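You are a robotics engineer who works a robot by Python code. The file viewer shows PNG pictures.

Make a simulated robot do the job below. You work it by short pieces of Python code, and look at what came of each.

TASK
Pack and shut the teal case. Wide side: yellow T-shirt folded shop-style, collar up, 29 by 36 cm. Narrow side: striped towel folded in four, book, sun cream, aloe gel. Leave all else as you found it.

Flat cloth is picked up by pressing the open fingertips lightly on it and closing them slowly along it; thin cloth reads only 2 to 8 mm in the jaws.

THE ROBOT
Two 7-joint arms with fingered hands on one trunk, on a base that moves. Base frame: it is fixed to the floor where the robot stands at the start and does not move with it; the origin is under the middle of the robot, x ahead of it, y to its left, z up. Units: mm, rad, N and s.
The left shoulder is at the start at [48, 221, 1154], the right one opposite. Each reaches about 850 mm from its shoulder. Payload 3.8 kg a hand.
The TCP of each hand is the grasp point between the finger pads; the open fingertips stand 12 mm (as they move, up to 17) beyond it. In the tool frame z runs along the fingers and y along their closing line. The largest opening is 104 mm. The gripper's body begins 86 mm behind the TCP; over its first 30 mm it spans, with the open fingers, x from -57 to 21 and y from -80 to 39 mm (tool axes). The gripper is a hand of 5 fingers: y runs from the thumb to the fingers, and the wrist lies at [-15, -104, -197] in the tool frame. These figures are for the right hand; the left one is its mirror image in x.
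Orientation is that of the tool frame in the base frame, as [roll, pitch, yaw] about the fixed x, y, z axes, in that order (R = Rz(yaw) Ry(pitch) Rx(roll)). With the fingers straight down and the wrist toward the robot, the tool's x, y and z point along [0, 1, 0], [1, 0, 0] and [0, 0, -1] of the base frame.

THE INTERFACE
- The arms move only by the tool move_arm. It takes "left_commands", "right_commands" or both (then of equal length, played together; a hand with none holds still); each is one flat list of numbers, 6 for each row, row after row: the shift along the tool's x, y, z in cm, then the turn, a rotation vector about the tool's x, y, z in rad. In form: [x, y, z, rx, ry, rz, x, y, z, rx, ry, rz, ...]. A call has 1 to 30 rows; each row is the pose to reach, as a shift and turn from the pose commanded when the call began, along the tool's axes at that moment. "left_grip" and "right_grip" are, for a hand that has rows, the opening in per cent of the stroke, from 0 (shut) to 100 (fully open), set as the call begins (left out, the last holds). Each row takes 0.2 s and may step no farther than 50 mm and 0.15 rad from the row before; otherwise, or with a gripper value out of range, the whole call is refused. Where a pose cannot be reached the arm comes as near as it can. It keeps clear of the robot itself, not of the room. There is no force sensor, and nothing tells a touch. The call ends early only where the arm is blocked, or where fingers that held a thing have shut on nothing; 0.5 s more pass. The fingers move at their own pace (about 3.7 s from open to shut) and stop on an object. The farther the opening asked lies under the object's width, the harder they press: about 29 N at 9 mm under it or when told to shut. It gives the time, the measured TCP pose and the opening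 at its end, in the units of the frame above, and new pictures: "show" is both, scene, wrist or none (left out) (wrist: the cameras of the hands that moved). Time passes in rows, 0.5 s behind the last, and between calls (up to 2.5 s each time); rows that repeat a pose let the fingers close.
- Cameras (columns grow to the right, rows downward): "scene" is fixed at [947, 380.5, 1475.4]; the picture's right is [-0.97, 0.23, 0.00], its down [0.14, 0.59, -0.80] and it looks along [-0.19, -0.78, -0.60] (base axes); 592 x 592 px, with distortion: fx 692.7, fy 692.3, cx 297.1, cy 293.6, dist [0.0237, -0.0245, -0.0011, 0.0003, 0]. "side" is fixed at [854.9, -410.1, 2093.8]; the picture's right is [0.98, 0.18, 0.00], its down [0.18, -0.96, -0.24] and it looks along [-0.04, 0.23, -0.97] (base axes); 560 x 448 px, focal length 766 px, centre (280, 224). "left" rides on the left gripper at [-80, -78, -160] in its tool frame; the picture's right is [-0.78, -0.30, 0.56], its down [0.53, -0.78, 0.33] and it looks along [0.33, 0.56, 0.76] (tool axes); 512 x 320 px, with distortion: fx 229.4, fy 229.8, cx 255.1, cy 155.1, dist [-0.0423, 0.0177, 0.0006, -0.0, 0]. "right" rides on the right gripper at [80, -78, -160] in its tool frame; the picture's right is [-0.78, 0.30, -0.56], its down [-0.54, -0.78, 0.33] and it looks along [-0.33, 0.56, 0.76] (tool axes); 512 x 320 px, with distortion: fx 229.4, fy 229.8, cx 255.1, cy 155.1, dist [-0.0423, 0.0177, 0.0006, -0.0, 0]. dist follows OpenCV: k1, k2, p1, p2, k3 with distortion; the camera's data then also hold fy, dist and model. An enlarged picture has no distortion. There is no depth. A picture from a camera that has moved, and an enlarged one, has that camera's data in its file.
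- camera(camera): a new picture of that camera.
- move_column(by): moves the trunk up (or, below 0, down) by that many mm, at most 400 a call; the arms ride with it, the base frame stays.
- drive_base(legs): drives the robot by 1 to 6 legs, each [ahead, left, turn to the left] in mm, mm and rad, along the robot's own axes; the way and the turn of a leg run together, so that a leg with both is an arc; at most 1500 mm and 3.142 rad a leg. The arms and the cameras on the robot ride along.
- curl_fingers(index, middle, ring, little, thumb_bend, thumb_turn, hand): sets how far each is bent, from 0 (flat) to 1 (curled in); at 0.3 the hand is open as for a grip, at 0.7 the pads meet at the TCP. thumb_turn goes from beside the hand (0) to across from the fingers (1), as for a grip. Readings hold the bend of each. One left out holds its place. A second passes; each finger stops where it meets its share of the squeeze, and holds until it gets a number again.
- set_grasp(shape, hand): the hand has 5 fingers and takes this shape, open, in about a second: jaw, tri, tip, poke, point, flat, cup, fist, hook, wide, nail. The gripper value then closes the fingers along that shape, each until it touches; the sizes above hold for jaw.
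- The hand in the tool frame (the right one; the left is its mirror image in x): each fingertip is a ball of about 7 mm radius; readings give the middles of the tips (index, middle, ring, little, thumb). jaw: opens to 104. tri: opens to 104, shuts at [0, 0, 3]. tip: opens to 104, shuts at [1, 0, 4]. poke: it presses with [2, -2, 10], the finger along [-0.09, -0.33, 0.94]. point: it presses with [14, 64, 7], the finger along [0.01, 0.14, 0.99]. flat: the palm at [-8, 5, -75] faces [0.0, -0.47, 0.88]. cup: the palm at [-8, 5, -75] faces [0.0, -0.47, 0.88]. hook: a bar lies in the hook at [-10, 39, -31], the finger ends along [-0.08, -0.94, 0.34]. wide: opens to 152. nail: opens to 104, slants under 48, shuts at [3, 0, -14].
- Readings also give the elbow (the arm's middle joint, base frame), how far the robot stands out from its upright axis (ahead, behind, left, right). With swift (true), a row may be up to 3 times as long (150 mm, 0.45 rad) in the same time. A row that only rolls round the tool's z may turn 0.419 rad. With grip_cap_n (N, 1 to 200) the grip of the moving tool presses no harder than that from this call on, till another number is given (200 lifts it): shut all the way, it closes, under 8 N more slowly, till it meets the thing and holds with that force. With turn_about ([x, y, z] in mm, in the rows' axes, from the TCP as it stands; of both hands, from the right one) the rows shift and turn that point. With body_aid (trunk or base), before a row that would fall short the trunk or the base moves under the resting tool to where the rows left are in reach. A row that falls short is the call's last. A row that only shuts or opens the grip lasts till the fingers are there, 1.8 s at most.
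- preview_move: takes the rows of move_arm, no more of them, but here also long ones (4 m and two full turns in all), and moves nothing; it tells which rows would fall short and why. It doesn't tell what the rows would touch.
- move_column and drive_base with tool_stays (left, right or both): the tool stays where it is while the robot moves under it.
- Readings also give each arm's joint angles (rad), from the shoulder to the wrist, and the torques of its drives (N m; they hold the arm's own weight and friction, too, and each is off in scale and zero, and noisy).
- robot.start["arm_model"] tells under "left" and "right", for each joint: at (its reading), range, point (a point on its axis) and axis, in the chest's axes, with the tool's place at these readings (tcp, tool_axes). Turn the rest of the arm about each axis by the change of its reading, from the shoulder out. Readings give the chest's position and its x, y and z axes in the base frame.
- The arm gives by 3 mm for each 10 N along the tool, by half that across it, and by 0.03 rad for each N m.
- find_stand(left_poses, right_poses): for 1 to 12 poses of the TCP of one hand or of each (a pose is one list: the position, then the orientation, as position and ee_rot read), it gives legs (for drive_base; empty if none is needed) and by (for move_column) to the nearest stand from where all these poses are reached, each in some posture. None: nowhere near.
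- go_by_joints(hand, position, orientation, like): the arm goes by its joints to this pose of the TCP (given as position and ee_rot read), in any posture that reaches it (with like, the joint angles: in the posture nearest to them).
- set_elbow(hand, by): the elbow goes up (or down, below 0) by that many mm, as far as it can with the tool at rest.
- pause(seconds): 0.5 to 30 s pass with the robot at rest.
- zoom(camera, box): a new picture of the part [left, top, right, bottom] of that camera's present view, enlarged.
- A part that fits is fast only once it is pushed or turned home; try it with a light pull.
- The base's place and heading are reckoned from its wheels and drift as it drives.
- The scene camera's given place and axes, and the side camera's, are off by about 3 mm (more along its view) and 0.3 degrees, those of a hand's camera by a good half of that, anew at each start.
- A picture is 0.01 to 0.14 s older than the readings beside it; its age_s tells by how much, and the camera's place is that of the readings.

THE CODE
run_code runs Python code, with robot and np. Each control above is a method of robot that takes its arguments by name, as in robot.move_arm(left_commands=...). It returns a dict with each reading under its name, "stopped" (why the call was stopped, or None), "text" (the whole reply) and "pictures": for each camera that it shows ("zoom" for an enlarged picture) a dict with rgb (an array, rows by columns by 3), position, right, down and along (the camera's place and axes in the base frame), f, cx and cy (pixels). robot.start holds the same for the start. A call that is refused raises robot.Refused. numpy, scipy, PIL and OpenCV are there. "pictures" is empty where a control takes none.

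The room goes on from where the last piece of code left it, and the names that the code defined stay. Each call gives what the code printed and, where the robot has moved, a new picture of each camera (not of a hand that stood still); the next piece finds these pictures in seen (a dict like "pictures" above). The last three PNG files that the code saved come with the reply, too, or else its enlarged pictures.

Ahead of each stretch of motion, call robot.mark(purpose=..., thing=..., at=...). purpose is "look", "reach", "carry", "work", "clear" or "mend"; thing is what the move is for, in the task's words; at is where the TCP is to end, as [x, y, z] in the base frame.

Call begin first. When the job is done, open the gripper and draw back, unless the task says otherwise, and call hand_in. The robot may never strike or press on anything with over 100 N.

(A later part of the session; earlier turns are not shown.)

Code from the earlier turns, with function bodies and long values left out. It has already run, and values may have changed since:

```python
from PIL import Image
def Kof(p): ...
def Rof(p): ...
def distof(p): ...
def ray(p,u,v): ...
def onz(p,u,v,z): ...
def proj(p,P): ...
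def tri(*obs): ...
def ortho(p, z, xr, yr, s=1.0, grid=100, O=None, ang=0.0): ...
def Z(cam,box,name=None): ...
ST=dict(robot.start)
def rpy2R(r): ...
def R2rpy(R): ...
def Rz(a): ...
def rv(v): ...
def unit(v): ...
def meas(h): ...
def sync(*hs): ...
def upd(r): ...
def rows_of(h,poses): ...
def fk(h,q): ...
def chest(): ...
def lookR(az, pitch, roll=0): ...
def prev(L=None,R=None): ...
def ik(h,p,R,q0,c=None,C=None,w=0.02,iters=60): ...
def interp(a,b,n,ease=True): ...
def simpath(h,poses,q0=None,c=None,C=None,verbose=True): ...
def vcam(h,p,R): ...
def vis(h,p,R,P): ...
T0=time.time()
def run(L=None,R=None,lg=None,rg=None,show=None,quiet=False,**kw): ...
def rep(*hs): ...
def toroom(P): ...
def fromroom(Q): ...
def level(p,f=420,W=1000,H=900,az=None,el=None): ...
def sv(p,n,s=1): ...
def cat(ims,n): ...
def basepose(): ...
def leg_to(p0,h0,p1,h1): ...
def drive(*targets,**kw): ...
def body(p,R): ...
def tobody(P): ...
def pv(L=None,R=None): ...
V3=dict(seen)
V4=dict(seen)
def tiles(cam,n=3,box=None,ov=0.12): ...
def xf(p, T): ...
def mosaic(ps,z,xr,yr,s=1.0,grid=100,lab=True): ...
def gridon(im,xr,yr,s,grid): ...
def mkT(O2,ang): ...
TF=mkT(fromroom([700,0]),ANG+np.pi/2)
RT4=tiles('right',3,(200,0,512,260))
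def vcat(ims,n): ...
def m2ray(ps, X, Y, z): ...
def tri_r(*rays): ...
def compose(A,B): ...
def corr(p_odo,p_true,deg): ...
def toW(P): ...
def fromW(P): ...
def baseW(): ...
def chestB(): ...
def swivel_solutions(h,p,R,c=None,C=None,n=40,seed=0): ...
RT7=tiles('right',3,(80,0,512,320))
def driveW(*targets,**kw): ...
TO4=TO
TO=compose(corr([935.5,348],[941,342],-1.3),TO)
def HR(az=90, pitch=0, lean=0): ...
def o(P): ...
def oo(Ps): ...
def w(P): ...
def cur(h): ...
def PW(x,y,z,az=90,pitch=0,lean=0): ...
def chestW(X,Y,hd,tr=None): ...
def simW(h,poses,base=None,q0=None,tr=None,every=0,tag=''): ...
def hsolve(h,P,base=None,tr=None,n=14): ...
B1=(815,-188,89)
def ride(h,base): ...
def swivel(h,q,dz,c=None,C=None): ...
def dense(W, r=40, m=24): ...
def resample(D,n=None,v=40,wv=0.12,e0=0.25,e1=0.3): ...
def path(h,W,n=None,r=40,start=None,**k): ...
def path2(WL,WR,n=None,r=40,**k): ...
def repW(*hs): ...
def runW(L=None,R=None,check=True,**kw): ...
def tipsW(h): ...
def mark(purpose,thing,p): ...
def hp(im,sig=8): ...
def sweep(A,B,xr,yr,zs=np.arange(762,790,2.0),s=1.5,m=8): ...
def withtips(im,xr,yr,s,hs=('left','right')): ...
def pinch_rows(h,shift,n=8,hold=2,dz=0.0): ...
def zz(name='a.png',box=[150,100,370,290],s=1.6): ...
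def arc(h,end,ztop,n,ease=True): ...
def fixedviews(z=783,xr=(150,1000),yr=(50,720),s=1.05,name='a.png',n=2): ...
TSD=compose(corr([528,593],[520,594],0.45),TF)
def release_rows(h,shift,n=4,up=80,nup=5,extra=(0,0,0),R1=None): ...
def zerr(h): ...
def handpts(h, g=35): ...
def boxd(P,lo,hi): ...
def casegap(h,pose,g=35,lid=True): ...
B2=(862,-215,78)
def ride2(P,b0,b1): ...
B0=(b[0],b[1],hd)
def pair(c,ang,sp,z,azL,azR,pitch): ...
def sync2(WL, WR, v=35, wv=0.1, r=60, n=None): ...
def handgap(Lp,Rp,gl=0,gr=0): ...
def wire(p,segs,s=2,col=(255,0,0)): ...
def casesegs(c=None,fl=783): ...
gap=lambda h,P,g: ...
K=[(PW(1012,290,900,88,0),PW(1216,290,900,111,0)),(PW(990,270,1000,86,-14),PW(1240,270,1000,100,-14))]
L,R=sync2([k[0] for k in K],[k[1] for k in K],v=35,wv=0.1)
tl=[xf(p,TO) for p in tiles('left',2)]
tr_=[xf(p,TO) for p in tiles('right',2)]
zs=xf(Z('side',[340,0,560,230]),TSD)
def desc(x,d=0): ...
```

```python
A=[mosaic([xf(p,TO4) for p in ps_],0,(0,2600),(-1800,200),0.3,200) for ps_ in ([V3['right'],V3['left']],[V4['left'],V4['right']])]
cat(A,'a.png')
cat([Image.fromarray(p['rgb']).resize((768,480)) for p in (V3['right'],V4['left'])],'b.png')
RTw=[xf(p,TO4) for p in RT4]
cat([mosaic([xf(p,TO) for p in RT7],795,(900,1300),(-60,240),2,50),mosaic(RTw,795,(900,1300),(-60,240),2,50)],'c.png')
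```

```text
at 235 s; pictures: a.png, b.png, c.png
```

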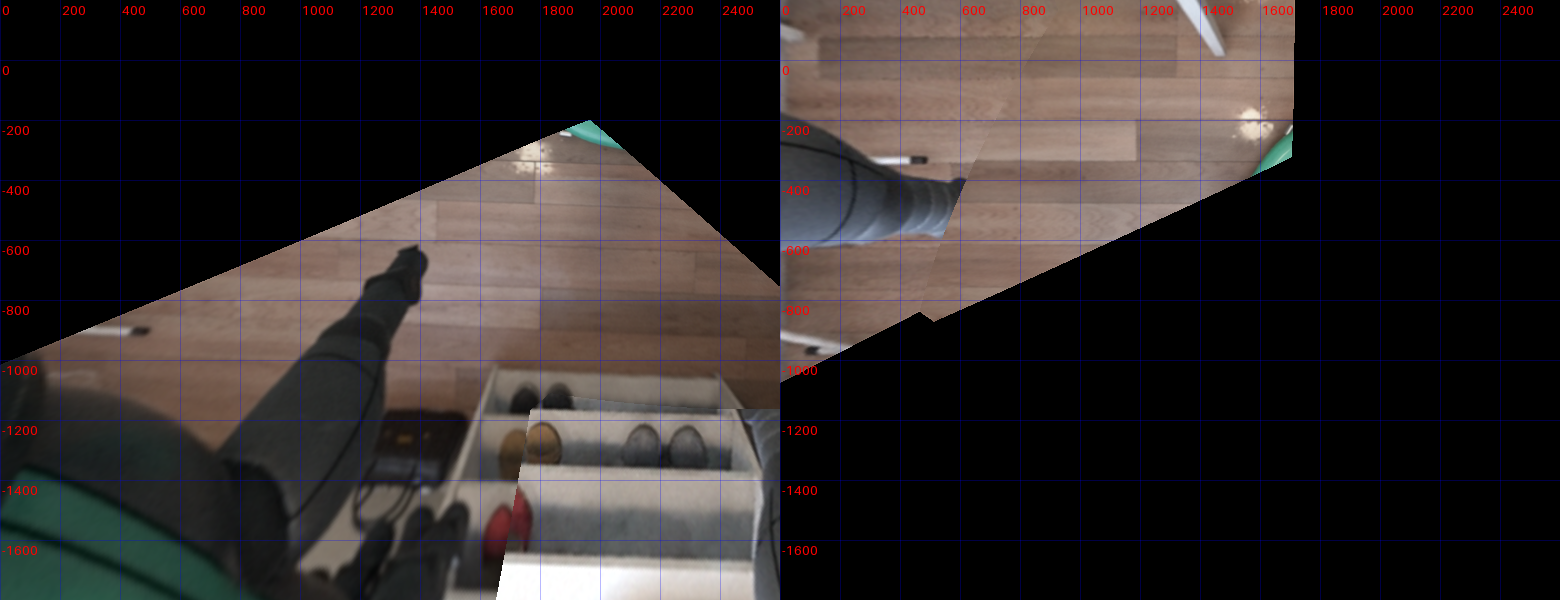

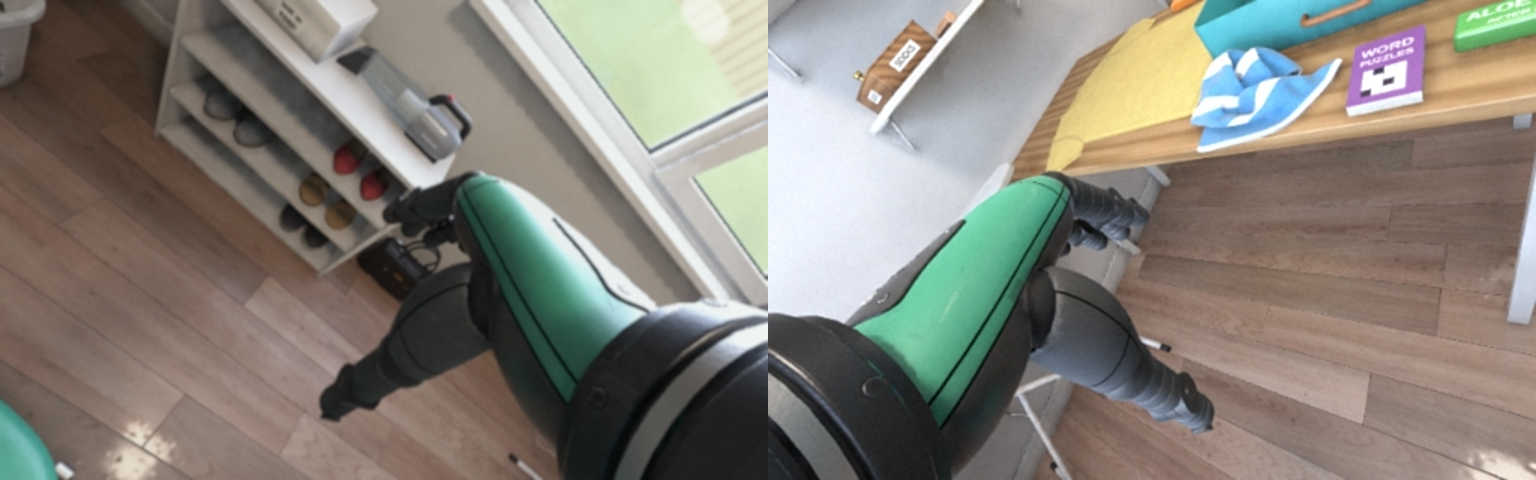

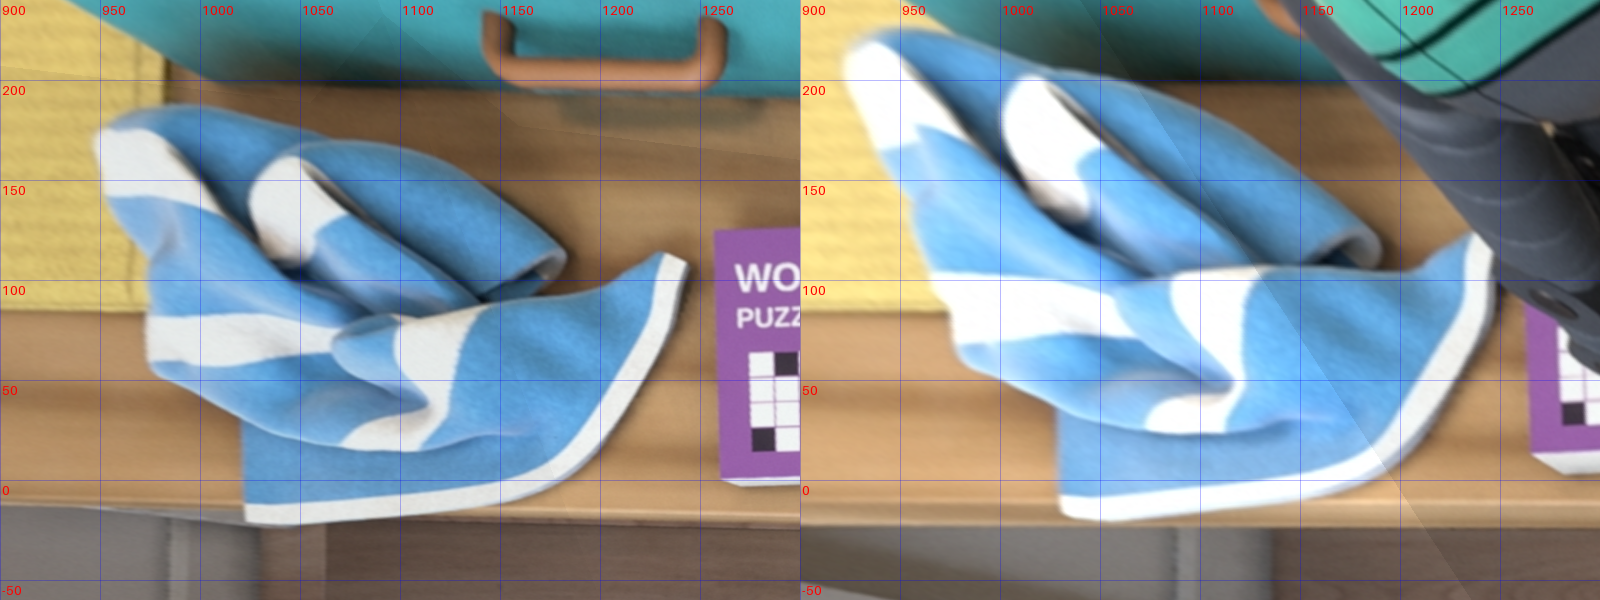

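```python
mark('reach','striped towel',(1110,55,1000))
r=driveW((1112,-420,90))
repW()
tl=[xf(p,TO) for p in tiles('left',3)]; tr_=[xf(p,TO) for p in tiles('right',3)]
cat([mosaic(ps,782,(900,1400),(-60,260),1.6,50) for ps in(tl,tr_)],'a.png')
pr=xf(robot.camera(camera='right')['pictures']['right'],TO); pl=xf(robot.camera(camera='left')['pictures']['left'],TO)
wire(pl,casesegs(),3).save('b.png'); wire(pr,casesegs(),3).save('c.png')
```

```text
legs [[-213.139, 2.605, 0.005]]
stopped None baseW [1110. -414.] 89.9 t 236.7
left W [ 986.2   59.8 1000.3] err [0. 0. 0.] [0. 0. 0.] w 35.5 q [ 1.8   0.84 -1.22  2.01  1.38 -1.71  1.05] elb [ 689. -132. 1107.] t 236.7
right W [1235.6   61.1 1000.7] err [0. 0. 0.] [0. 0. 0.] w 33.7 q [ 2.03  0.89 -1.48  2.    1.52 -1.53  0.94] elb [1539. -149. 1146.] t 236.7
at 237 s; pictures: scene, right, left, side, a.png, b.png, c.png
```

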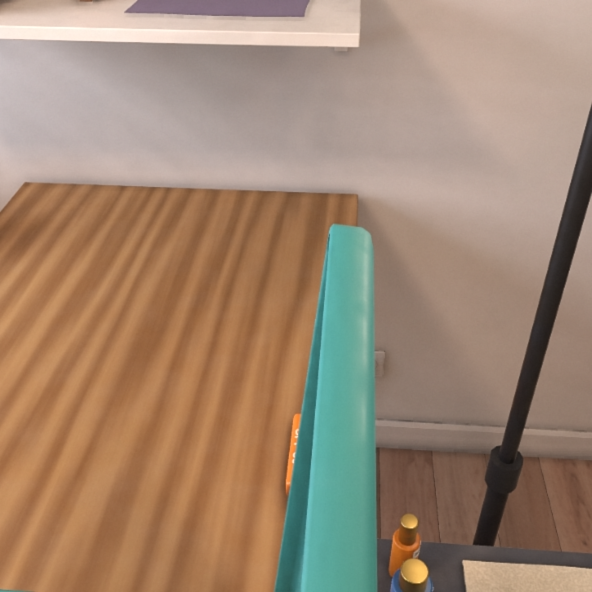

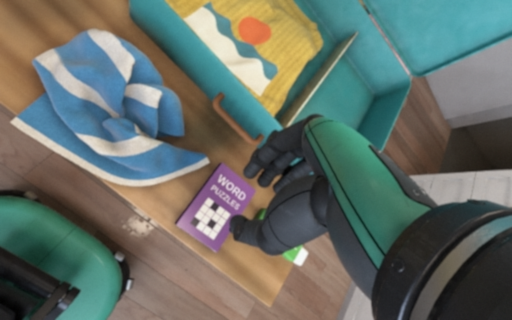

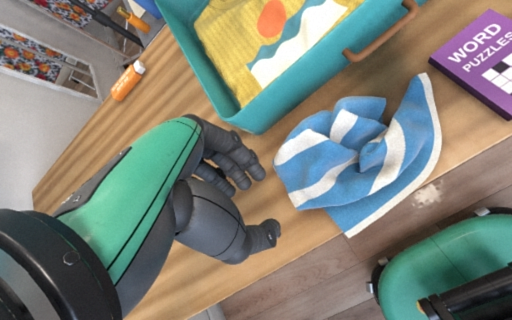

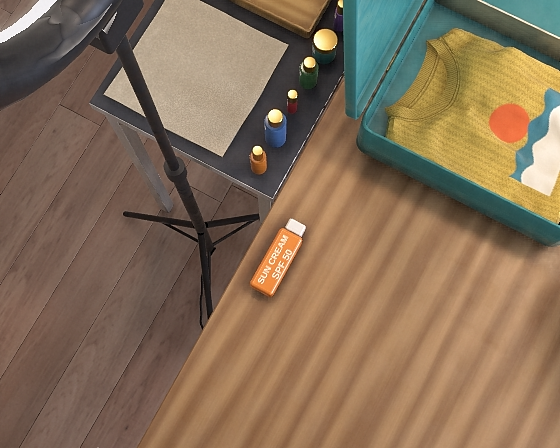

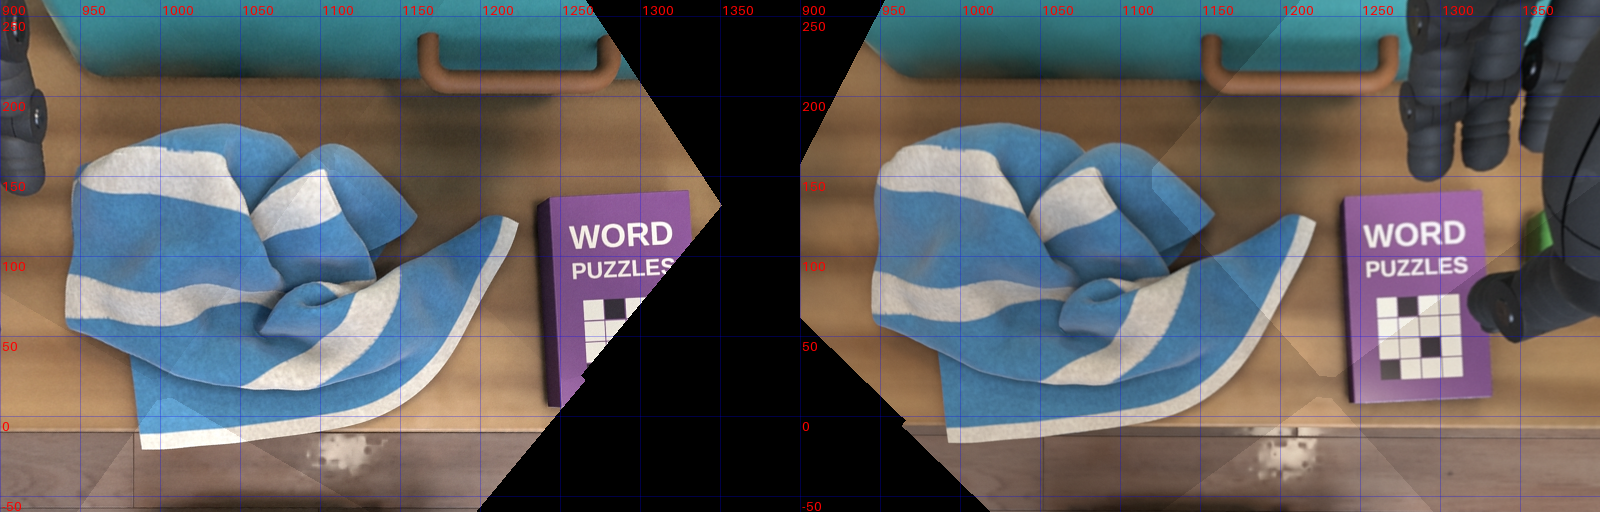

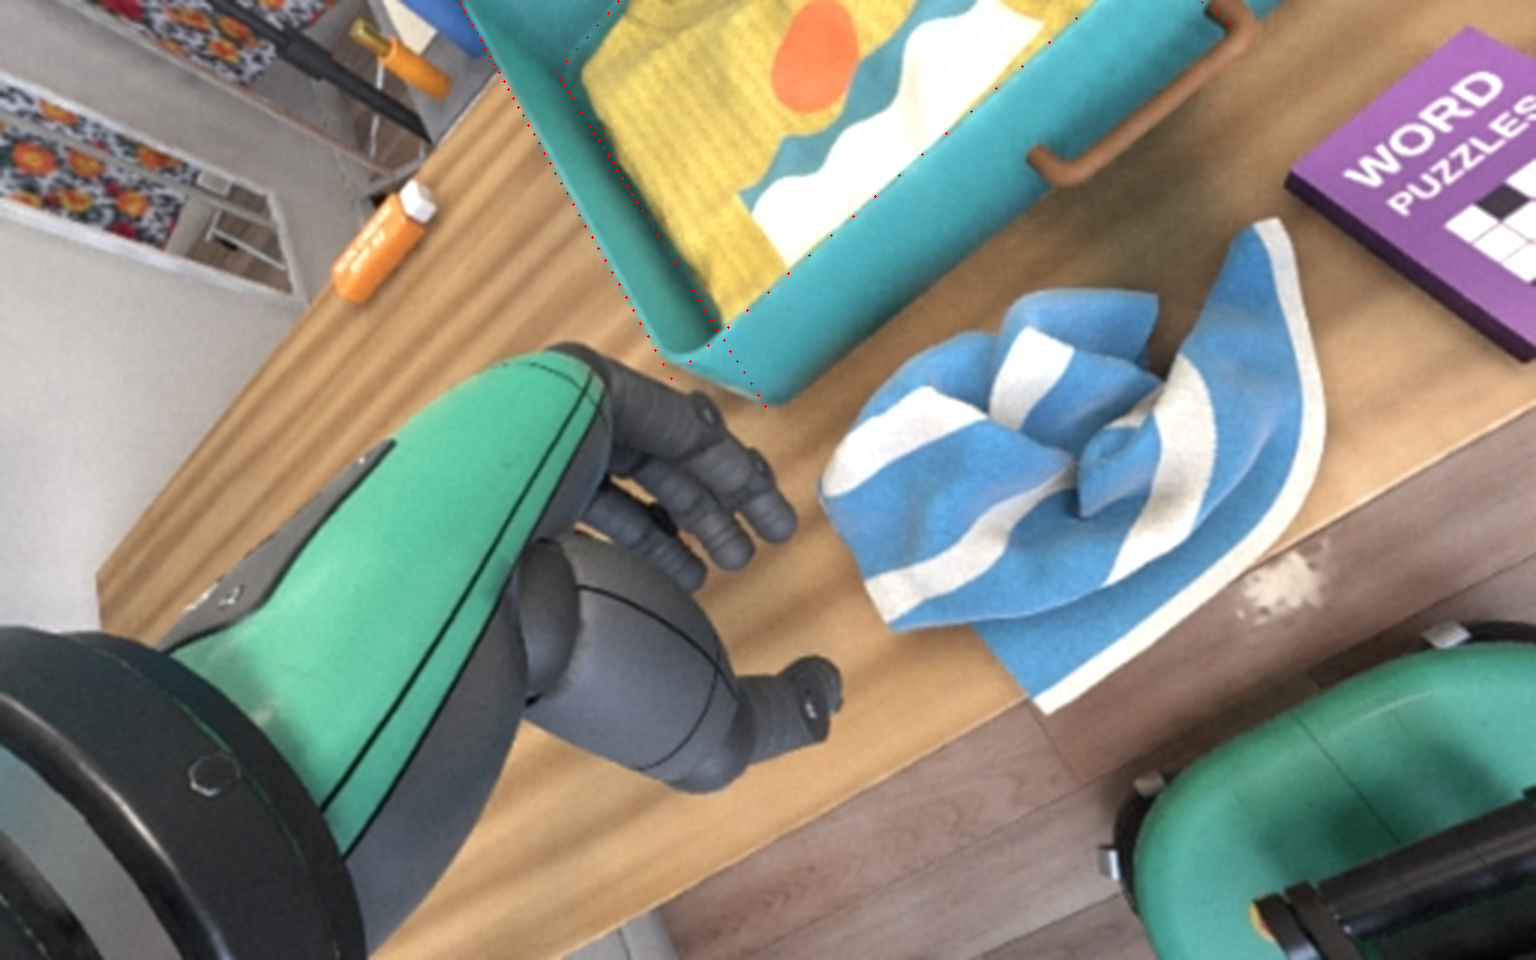

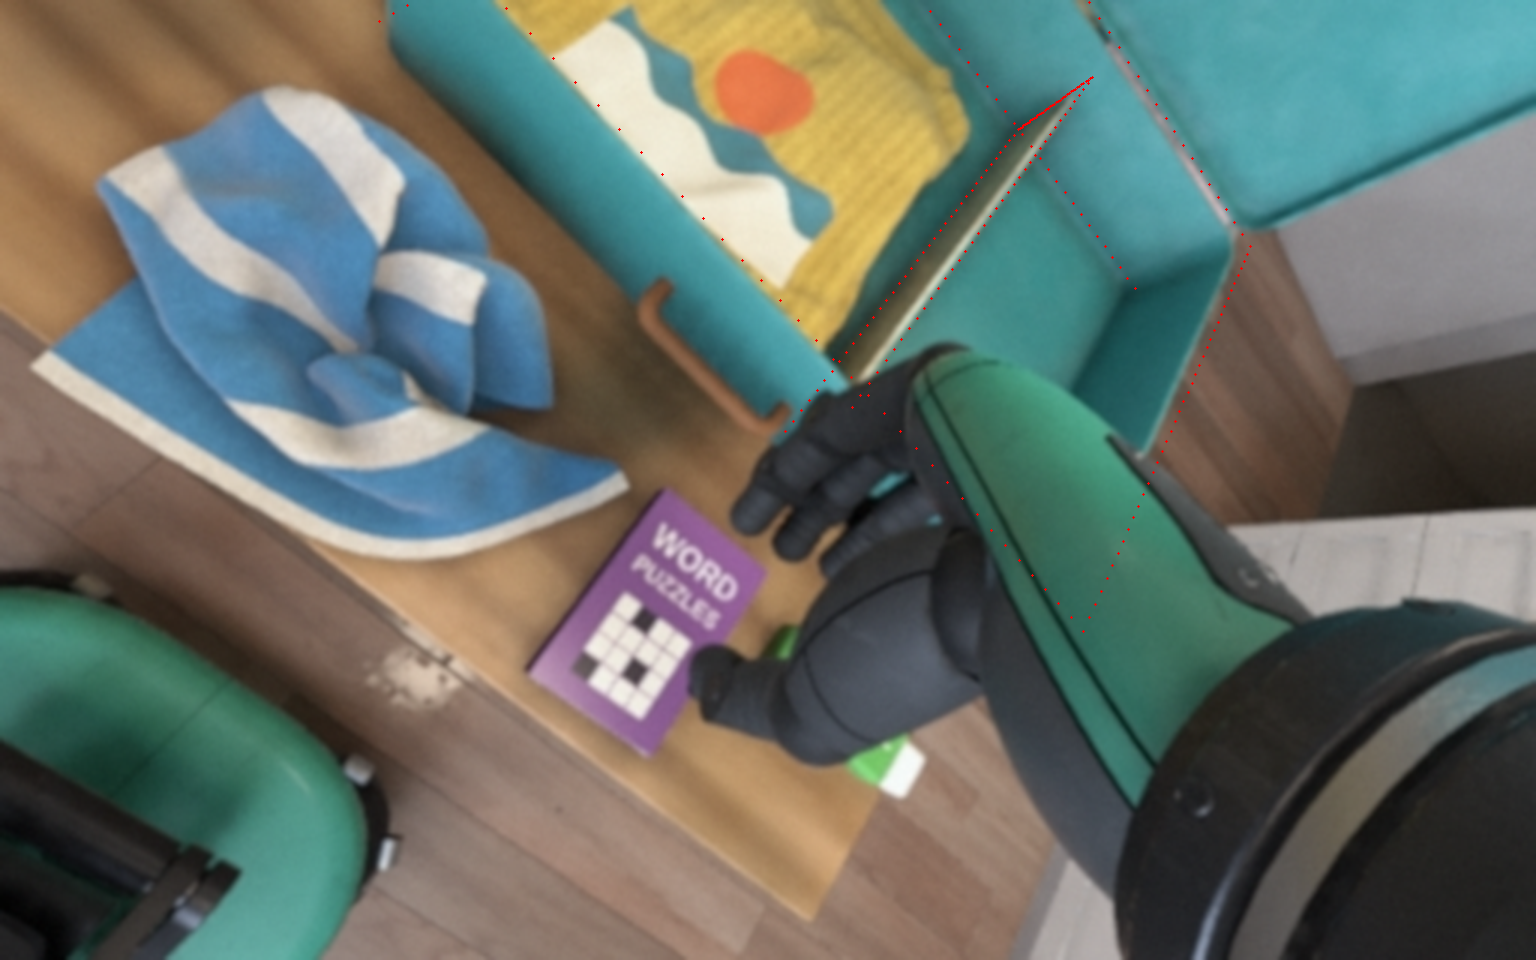

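```python
f=lambda u,v:(u/3-0.5,v/3-0.5)
for nm,a,b in(('A',(1047,714),(31,368)),('B',(1277,218),(630,488)),('Bin',(1253,225),(620,472)),('foldcorner',(895,631),(97,185)),('stripe-on-fold',(1106,585),(229,402)),('bookFL',(1468,27),(766,573)),('bookcornerNL',(1290,168),(668,488)),('handleL',(1040,158),(665,288)),('handleR',(1222,10),(782,412))):
    print(nm,tri((pl,*f(*a)),(pr,*f(*b))))
cat([mosaic(ps,779,(940,1090),(-40,80),5,10) for ps in(tl,tr_)],'a.png')
cat([mosaic(ps,779,(1130,1280),(20,150),5,10) for ps in(tl,tr_)],'b.png')
```

```text
A (array([987.2, -19.5, 769.6]), [1.9, 1.9])
B (array([1222. ,  119.8,  786.8]), [0.2, 0.2])
Bin (array([1211. ,  122.2,  791.4]), [0.4, 0.4])
foldcorner (array([938.4,  59. , 767.7]), [1.4, 1.4])
stripe-on-fold (array([1051.9,   19.8,  784.2]), [1.5, 1.5])
bookFL (array([1315.7,  133.6,  803. ]), [0.8, 0.8])
bookcornerNL (array([1237.6,  133. ,  795.6]), [0.3, 0.3])
handleL (array([1157.5,  210.6,  821. ]), [0.2, 0.2])
handleR (array([1254.9,  205.1,  827.4]), [0.4, 0.4])
at 237 s; pictures: a.png, b.png
```

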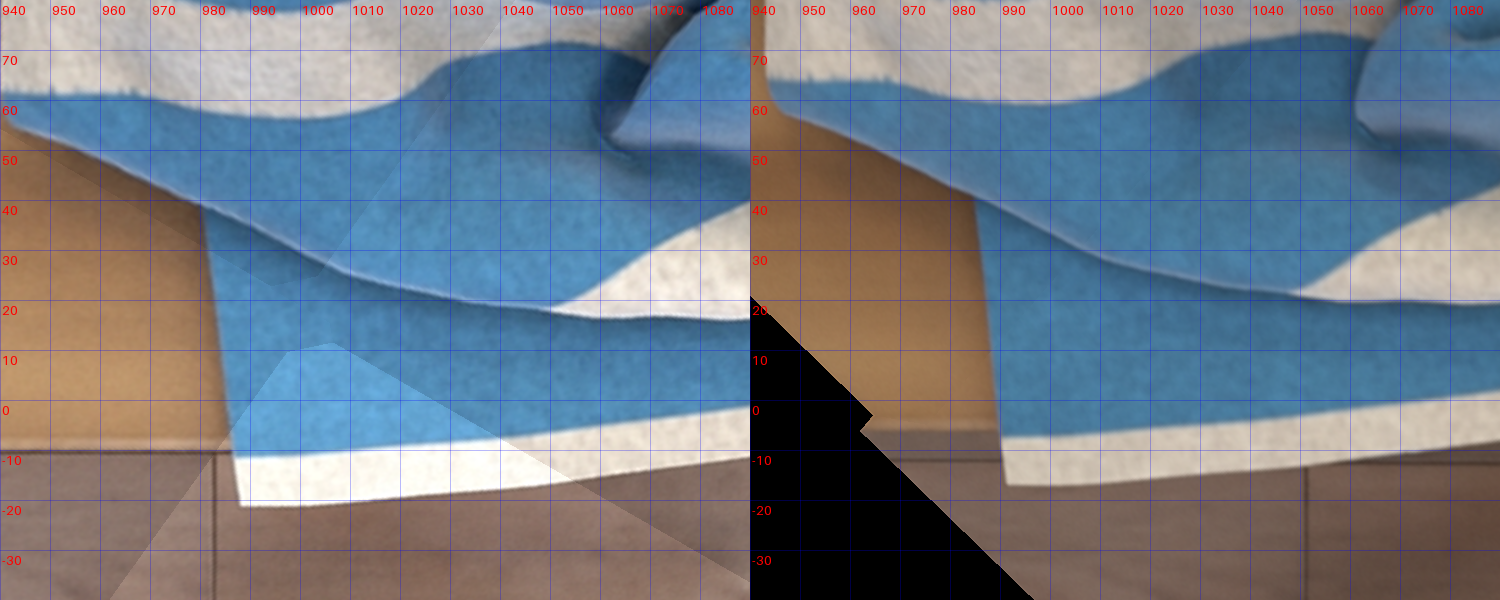

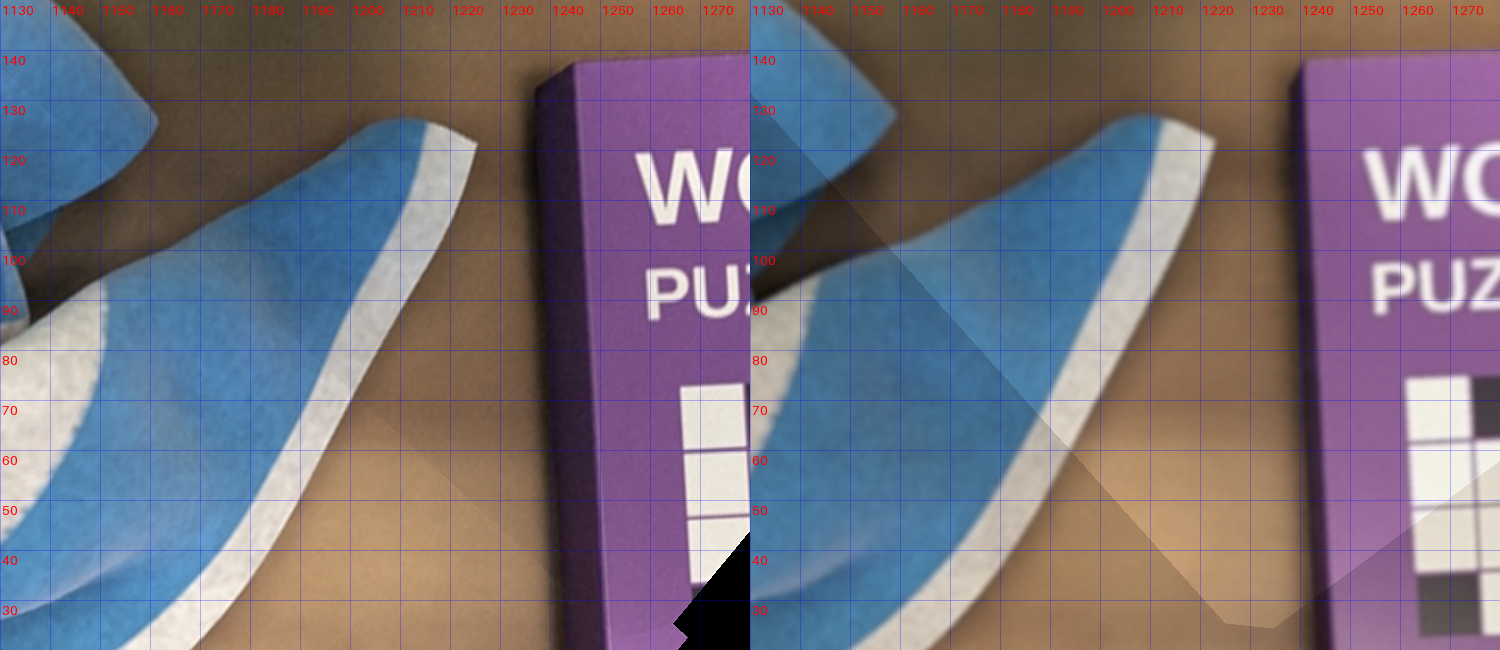

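```python
for az,pt in((90,38),(82,38),(75,38),(82,32)):
    GA=PW(1004,-13,777,az,pt)
    P=path('left',[PW(1002,-30,830,az,pt),GA])
    s_=simW('left',P,tag=f'{az},{pt}')
    print(pv(oo(P)))
GB=PW(1204,104,788,148,-3)
P=path('right',[PW(1204,104,840,148,-3),GB]); simW('right',P); print(pv(None,oo(P)))
print(casegap('right',GB,25))
S=handpts('right',25); Q=GB[0]+S[:,:3]@GB[1].T
print('handle',(boxd(Q,(1150,178,815),(1265,216,835))-S[:,3]).min(),'book',(boxd(Q,(1238,5,770),(1325,135,797))-S[:,3]).min())
print({k:ST[k] for k in ST if 'stand' in k or 'chest' in k})
```

```text
90,38 left 10 tcp [1004.  -13.  777.] q [ 1.76  0.53 -2.54  2.42 -0.28 -1.89  2.31] err 55.7 elb [ 758.  -85. 1063.] wr [ 989. -217.  868.]
PV left hand would fall short: row 5, 6, 7, 8, 9, 10, 11 (row 5: joint 4 at its end (1 is at the shoulder); short by 16.0 mm and 0.07 rad; another posture of the arm reaches the last pose; with body_aid the robot looks for a place from which the rows are in reach)
False
82,38 left 10 tcp [1004.  -13.  777.] q [ 1.73  0.73 -2.54  2.45 -0.52 -1.67  2.16] err 63.8 elb [ 707. -119. 1055.] wr [ 961. -213.  868.]
PV left hand would fall short: row 5, 6, 7, 8, 9, 10, 11 (row 5: joint 4 at its end (1 is at the shoulder); short by 18.0 mm and 0.087 rad; another posture of the arm reaches the last pose; with body_aid the robot looks for a place from which the rows are in reach)
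False
75,38 left 11 tcp [1004.  -13.  777.] q [ 1.72  0.9  -2.53  2.45 -0.67 -1.44  2.09] err 63.4 elb [ 671. -153. 1055.] wr [ 937. -206.  868.]
PV left hand would fall short: row 5, 6, 7, 8, 9, 10, 11, 12 (row 5: joint 4 at its end (1 is at the shoulder); short by 8.0 mm and 0.035 rad; another posture of the arm reaches the last pose; with body_aid the robot looks for a place from which the rows are in reach)
False
82,32 left 9 tcp [1004.  -13.  777.] q [ 1.83  0.74 -2.54  2.48 -0.36 -1.59  2.17] err 59.0 elb [ 706. -118. 1077.] wr [ 962. -202.  889.]
PV left hand would fall short: row 5, 6, 7, 8, 9, 10 (row 5: joint 4 at its end (1 is at the shoulder); short by 27.0 mm and 0.105 rad; another posture of the arm reaches the last pose; with body_aid the robot looks for a place from which the rows are in reach)
False
 right 10 tcp [1204.  104.  788.] q [ 1.58  0.88 -1.62  1.82  1.44 -0.82 -0.08] err 0.2 elb [1538. -144. 1048.] wr [1292.   67.  990.]
True
{}
handle 6.26409517103928 book 7.106080645742409
{'stands out': [550.0, 370.0, 490.0, 500.0], 'chest position': [1948.3, -101.0, 1098.8], 'chest axes': [[-0.9476, 0.2433, -0.2072], [-0.2487, -0.9686, 0.0], [-0.2007, 0.0515, 0.9783]]}
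at 237 s; pictures: scene, side
```

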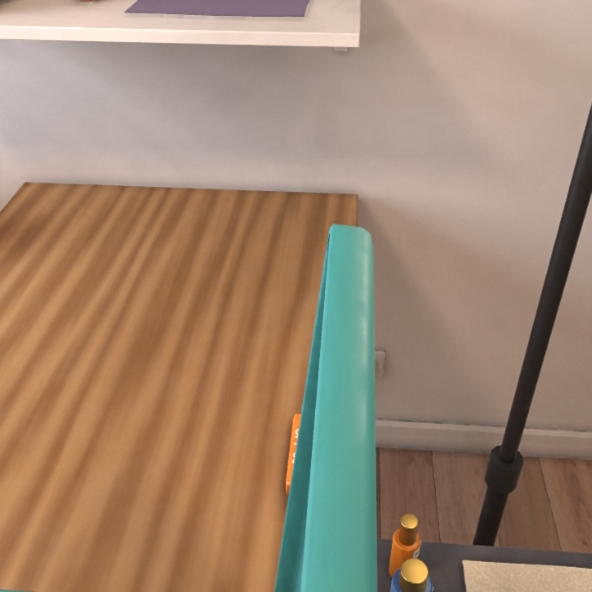

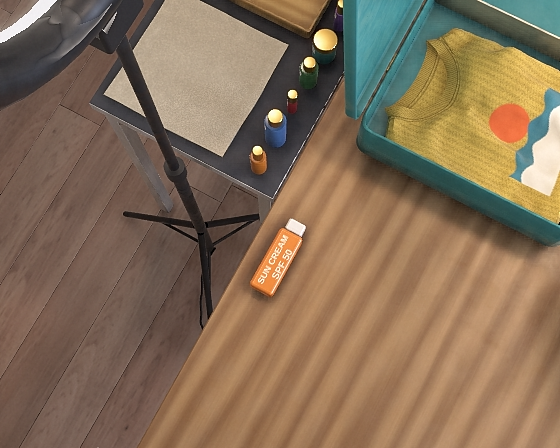

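```python
for BY in(-520,-550):
    Bn=(1110,BY,90)
    sL=ride('left',Bn); sR=ride('right',Bn)
    GA=PW(1004,-13,777,86,38)
    P=path('left',[PW(1002,-40,830,86,36),GA],start=sL); a=simW('left',P,base=Bn,every=3,tag=str(BY))
    P2=path('left',[PW(1000,-10,1000,86,35),PW(985,0,1330,90,30)],start=GA); simW('left',P2,base=Bn,q0=a[-1][0],every=4,tag='lift')
    P=path('right',[PW(1204,100,850,146,-3),GB],start=sR); a=simW('right',P,base=Bn,every=3,tag=str(BY))
    P2=path('right',[PW(1215,80,950,130,10),PW(1240,0,1330,92,30)],start=GB); simW('right',P2,base=Bn,q0=a[-1][0],every=4,tag='lift')
```

```text
-520 left 2 tcp [989. -45. 955.] q [ 1.71  0.95 -1.29  2.24  1.09 -1.54  1.17] err 0.0 elb [ 667. -261. 1085.] wr [ 967. -145. 1154.]
-520 left 5 tcp [996. -42. 887.] q [ 1.5   1.04 -1.5   2.46  0.38 -1.38  1.44] err 0.1 elb [ 651. -287. 1045.] wr [ 970. -205. 1039.]
-520 left 8 tcp [1003.  -29.  808.] q [ 1.24  0.98 -1.73  2.32 -0.4  -1.32  1.73] err 0.1 elb [ 663. -294.  991.] wr [ 974. -229.  903.]
-520 left 10 tcp [1004.  -13.  777.] q [ 1.2   0.92 -1.75  2.19 -0.49 -1.28  1.79] err 0.1 elb [ 673. -289.  978.] wr [ 975. -215.  868.]
lift left 3 tcp [1002.  -12.  868.] q [ 1.36  1.01 -1.64  2.39 -0.2  -1.32  1.62] err 0.0 elb [ 657. -289. 1015.] wr [ 973. -212.  964.]
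lift left 7 tcp [ 999.   -9. 1024.] q [ 1.68  1.03 -1.34  2.47  0.43 -1.43  1.38] err 0.0 elb [ 653. -278. 1081.] wr [ 971. -206. 1127.]
lift left 11 tcp [ 992.   -5. 1180.] q [ 1.99  0.88 -1.1   2.2   0.91 -1.59  1.14] err 0.0 elb [ 680. -255. 1147.] wr [ 971. -198. 1291.]
lift left 15 tcp [ 9.860e+02 -1.000e+00  1.303e+03] q [ 2.23  0.69 -1.03  1.82  1.05 -1.71  0.93] err 0.0 elb [ 723. -242. 1209.] wr [ 970. -191. 1420.]
lift left 17 tcp [ 985.    0. 1330.] q [ 2.28  0.64 -1.02  1.71  1.06 -1.73  0.88] err 0.3 elb [ 735. -242. 1224.] wr [ 970. -189. 1448.]
-520 right 2 tcp [1226.   -6.  960.] q [ 1.93  0.87 -1.5   1.91  1.46 -1.34  0.67] err 0.0 elb [1535. -245. 1124.] wr [1268.  -58. 1173.]
-520 right 5 tcp [1214.   54.  898.] q [ 1.77  0.78 -1.52  1.67  1.5  -1.09  0.18] err 0.0 elb [1516. -225. 1091.] wr [1282.    6. 1105.]
-520 right 8 tcp [1204.  102.  821.] q [ 1.61  0.64 -1.51  1.35  1.64 -0.94 -0.35] err 0.1 elb [1481. -204. 1049.] wr [1291.   63. 1024.]
-520 right 10 tcp [1204.  104.  788.] q [ 1.55  0.61 -1.51  1.29  1.64 -0.89 -0.42] err 0.2 elb [1475. -203. 1035.] wr [1292.   67.  990.]
lift right 3 tcp [1210.   91.  878.] q [ 1.67  0.8  -1.49  1.6   1.52 -0.85 -0.06] err 0.0 elb [1520. -230. 1069.] wr [1307.   21. 1067.]
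lift right 7 tcp [1220.   63. 1031.] q [ 1.9   0.96 -1.4   1.9   1.33 -0.99  0.47] err 0.0 elb [1554. -264. 1118.] wr [1309.  -58. 1197.]
lift right 11 tcp [1230.   31. 1183.] q [ 2.17  0.92 -1.29  1.93  1.28 -1.29  0.78] err 0.0 elb [1546. -271. 1174.] wr [1290. -130. 1327.]
lift right 15 tcp [1238.    6. 1303.] q [ 2.39  0.77 -1.24  1.78  1.24 -1.54  0.89] err 0.0 elb [1515. -272. 1230.] wr [1267. -179. 1427.]
lift right 17 tcp [1240.    0. 1330.] q [ 2.44  0.73 -1.23  1.72  1.22 -1.58  0.9 ] err 0.2 elb [1505. -273. 1244.] wr [1262. -189. 1449.]
-550 left 2 tcp [989. -67. 955.] q [ 1.71  0.94 -1.29  2.22  1.09 -1.53  1.16] err 0.0 elb [ 669. -289. 1085.] wr [ 967. -167. 1154.]
-550 left 5 tcp [996. -52. 887.] q [ 1.5   1.02 -1.49  2.39  0.4  -1.34  1.41] err 0.1 elb [ 655. -312. 1044.] wr [ 970. -215. 1038.]
-550 left 8 tcp [1003.  -29.  808.] q [ 1.25  0.95 -1.68  2.23 -0.36 -1.25  1.71] err 0.1 elb [ 669. -317.  991.] wr [ 974. -229.  903.]
-550 left 10 tcp [1004.  -13.  777.] q [ 1.21  0.89 -1.71  2.11 -0.44 -1.21  1.78] err 0.1 elb [ 679. -312.  977.] wr [ 975. -215.  868.]
lift left 3 tcp [1002.  -12.  868.] q [ 1.37  0.98 -1.6   2.29 -0.16 -1.25  1.61] err 0.0 elb [ 663. -311. 1015.] wr [ 973. -212.  964.]
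lift left 7 tcp [ 999.   -9. 1024.] q [ 1.68  1.   -1.35  2.37  0.43 -1.36  1.35] err 0.0 elb [ 659. -301. 1080.] wr [ 971. -206. 1127.]
lift left 11 tcp [ 992.   -5. 1180.] q [ 1.98  0.85 -1.13  2.11  0.87 -1.53  1.1 ] err 0.0 elb [ 686. -278. 1146.] wr [ 971. -198. 1291.]
lift left 15 tcp [ 9.860e+02 -1.000e+00  1.303e+03] q [ 2.22  0.66 -1.06  1.73  1.02 -1.65  0.89] err 0.0 elb [ 730. -266. 1208.] wr [ 970. -191. 1420.]
lift left 17 tcp [ 985.    0. 1330.] q [ 2.27  0.61 -1.05  1.63  1.03 -1.67  0.84] err 0.3 elb [ 742. -266. 1223.] wr [ 970. -189. 1448.]
-550 right 2 tcp [1226.  -27.  960.] q [ 1.93  0.85 -1.51  1.87  1.46 -1.33  0.65] err 0.0 elb [1532. -271. 1124.] wr [1268.  -79. 1173.]
-550 right 5 tcp [1213.   45.  897.] q [ 1.77  0.73 -1.52  1.56  1.52 -1.08  0.12] err 0.0 elb [1504. -246. 1089.] wr [1282.   -3. 1104.]
-550 right 8 tcp [1204.  102.  821.] q [ 1.6   0.54 -1.48  1.16  1.68 -0.97 -0.46] err 0.1 elb [1456. -221. 1047.] wr [1291.   63. 1024.]
-550 right 10 tcp [1204.  104.  788.] q [ 1.55  0.51 -1.48  1.1   1.69 -0.93 -0.54] err 0.2 elb [1448. -220. 1032.] wr [1292.   67.  990.]
lift right 3 tcp [1210.   91.  878.] q [ 1.66  0.72 -1.47  1.44  1.58 -0.87 -0.16] err 0.0 elb [1501. -245. 1066.] wr [1307.   21. 1067.]
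lift right 7 tcp [1220.   63. 1031.] q [ 1.9   0.89 -1.41  1.77  1.36 -0.96  0.4 ] err 0.0 elb [1540. -279. 1119.] wr [1309.  -58. 1197.]
lift right 11 tcp [1230.   31. 1183.] q [ 2.16  0.87 -1.32  1.83  1.26 -1.25  0.73] err 0.0 elb [1535. -290. 1176.] wr [1290. -130. 1327.]
lift right 15 tcp [1238.    6. 1303.] q [ 2.38  0.74 -1.27  1.69  1.21 -1.48  0.85] err 0.0 elb [1506. -294. 1231.] wr [1267. -179. 1427.]
lift right 17 tcp [1240.    0. 1330.] q [ 2.43  0.7  -1.27  1.63  1.2  -1.52  0.87] err 0.2 elb [1497. -296. 1244.] wr [1262. -189. 1449.]
at 237 s; pictures: none, as the robot has not moved
```

```python
mark('reach','striped towel',(1004,-13,780))
r=driveW((1110,-540,90))
L,R=sync2([PW(995,-60,890,88,20),PW(1003,-45,805,88,38)],[PW(1216,50,900,128,-7),PW(1204,102,828,148,-3)],v=35,wv=0.11)
r=runW(L,R,lg=25,rg=25,show='wrist')
print(tipsW('left'),tipsW('right'))
tl=[xf(p,TO) for p in tiles('left',3)]; tr_=[xf(p,TO) for p in tiles('right',3)]
cat([withtips(mosaic(tl,778,(940,1090),(-70,60),5,10),(940,1090),(-70,60),5,('left',)),withtips(mosaic(tr_,783,(1130,1280),(30,160),5,10),(1130,1280),(30,160),5,('right',))],'a.png')
```

```text
legs [[-126.31, 0.103, 0.002]]
stopped None baseW [1111. -544.] 90.0 t 238.6
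{"left joints allow a turn about the tool's z of": [1.571, -1.92], "right joints allow a turn about the tool's z of": [2.618, -0.698]}
left W [1002.7  -45.5  805.2] err [-0.3 -0.5  0.2] [ 0.002 -0.    -0.002] w 25.4 q [ 1.26  0.94 -1.76  2.29 -0.43 -1.37  1.76] elb [ 670. -308.  988.] t 241.5
right W [1204.   101.3  828.2] err [ 0.  -0.7  0.2] [ 0.001  0.001 -0.   ] w 25.6 q [ 1.6   0.58 -1.46  1.22  1.67 -0.99 -0.45] elb [1465. -217. 1047.] t 241.5
[[1010.1  -27.   814.8]
 [ 992.3  -26.4  814.9]
 [ 976.4  -27.8  817.4]
 [ 960.3  -33.3  828.6]
 [1001.2  -60.   789.6]] [[1183.8  106.   822.7]
 [1192.5  121.5  823. ]
 [1201.2  134.   827.8]
 [1206.1  150.2  838.2]
 [1221.3   90.8  825.9]]
at 242 s; pictures: scene, right, left, side, a.png
```

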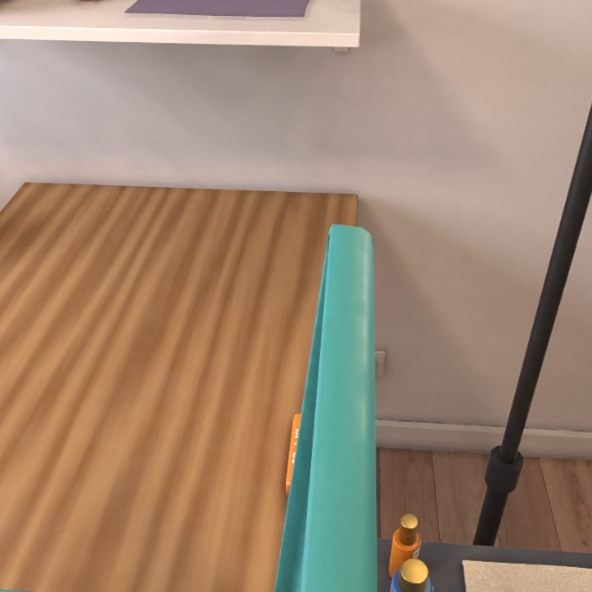

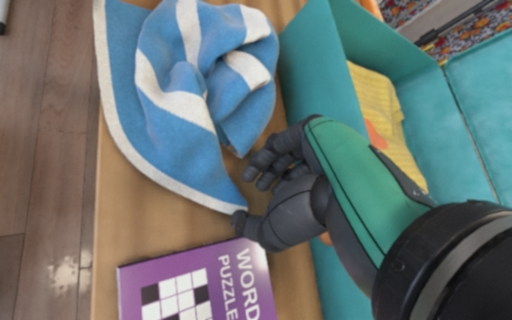

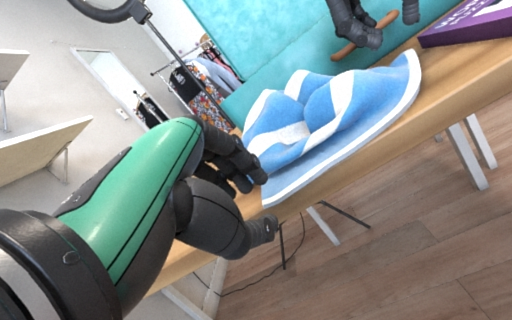

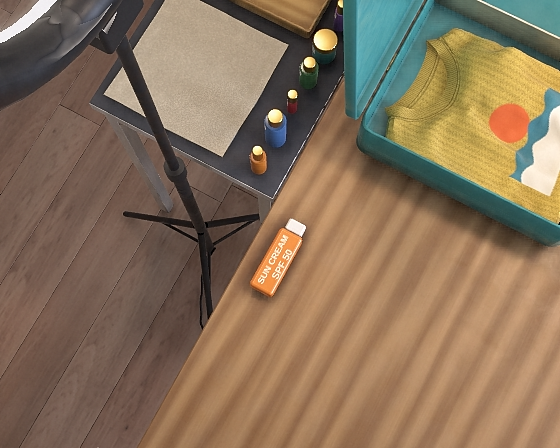

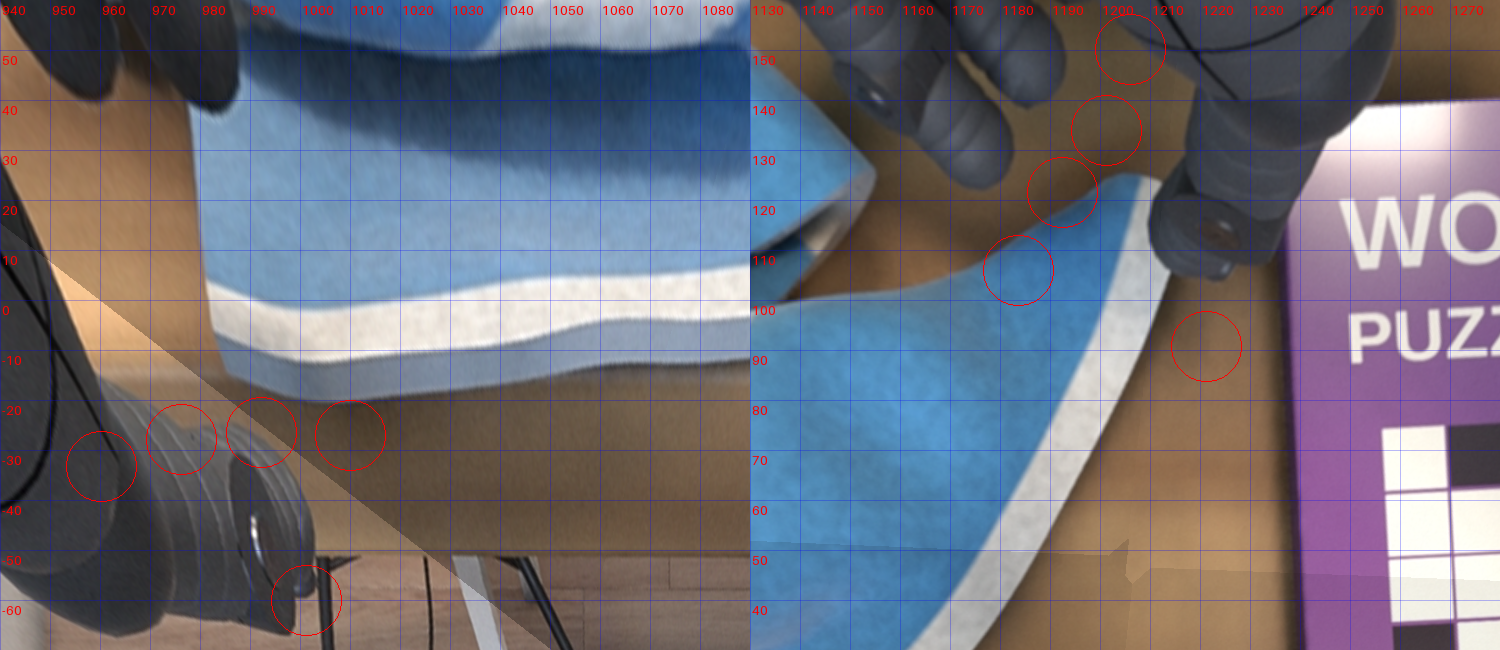

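```python
L,R=sync2([PW(1003,-36,789,88,38),PW(1003,-22,783,88,38),PW(1003,-12,778,88,38)],[PW(1202,99,812,148,-3),PW(1201,97,797,148,-3),PW(1201,97,787.5,148,-3)],n=6)
r=runW(L,R,show='wrist')
print(tipsW('left'),tipsW('right'))
zz('a.png')
```

```text
{"left joints allow a turn about the tool's z of": [1.571, -2.269], "right joints allow a turn about the tool's z of": [2.443, -0.698]}
left W [1002.6  -11.4  778.8] err [-0.4  0.6  0.8] [ 0.003 -0.    -0.002] w 25.7 q [ 1.23  0.88 -1.74  2.13 -0.44 -1.28  1.8 ] elb [ 682. -300.  978.] t 244.0
right W [1199.8   97.   792.4] err [-1.2  0.   4.9] [ 0.007  0.008 -0.   ] w 26.3 q [ 1.55  0.57 -1.49  1.22  1.66 -0.91 -0.46] elb [1463. -218. 1033.] t 244.0
[[ 1.0093e+03  6.9000e+00  7.8870e+02]
 [ 9.9220e+02  7.7000e+00  7.8850e+02]
 [ 9.7640e+02  6.3000e+00  7.9100e+02]
 [ 9.6020e+02  7.0000e-01  8.0230e+02]
 [ 1.0011e+03 -2.5900e+01  7.6320e+02]] [[1180.6  102.3  787.6]
 [1188.3  117.2  787.4]
 [1197.   129.7  792.2]
 [1202.   145.9  802.7]
 [1217.6   85.7  790.5]]
at 244 s; pictures: scene, right, left, side, a.png
```

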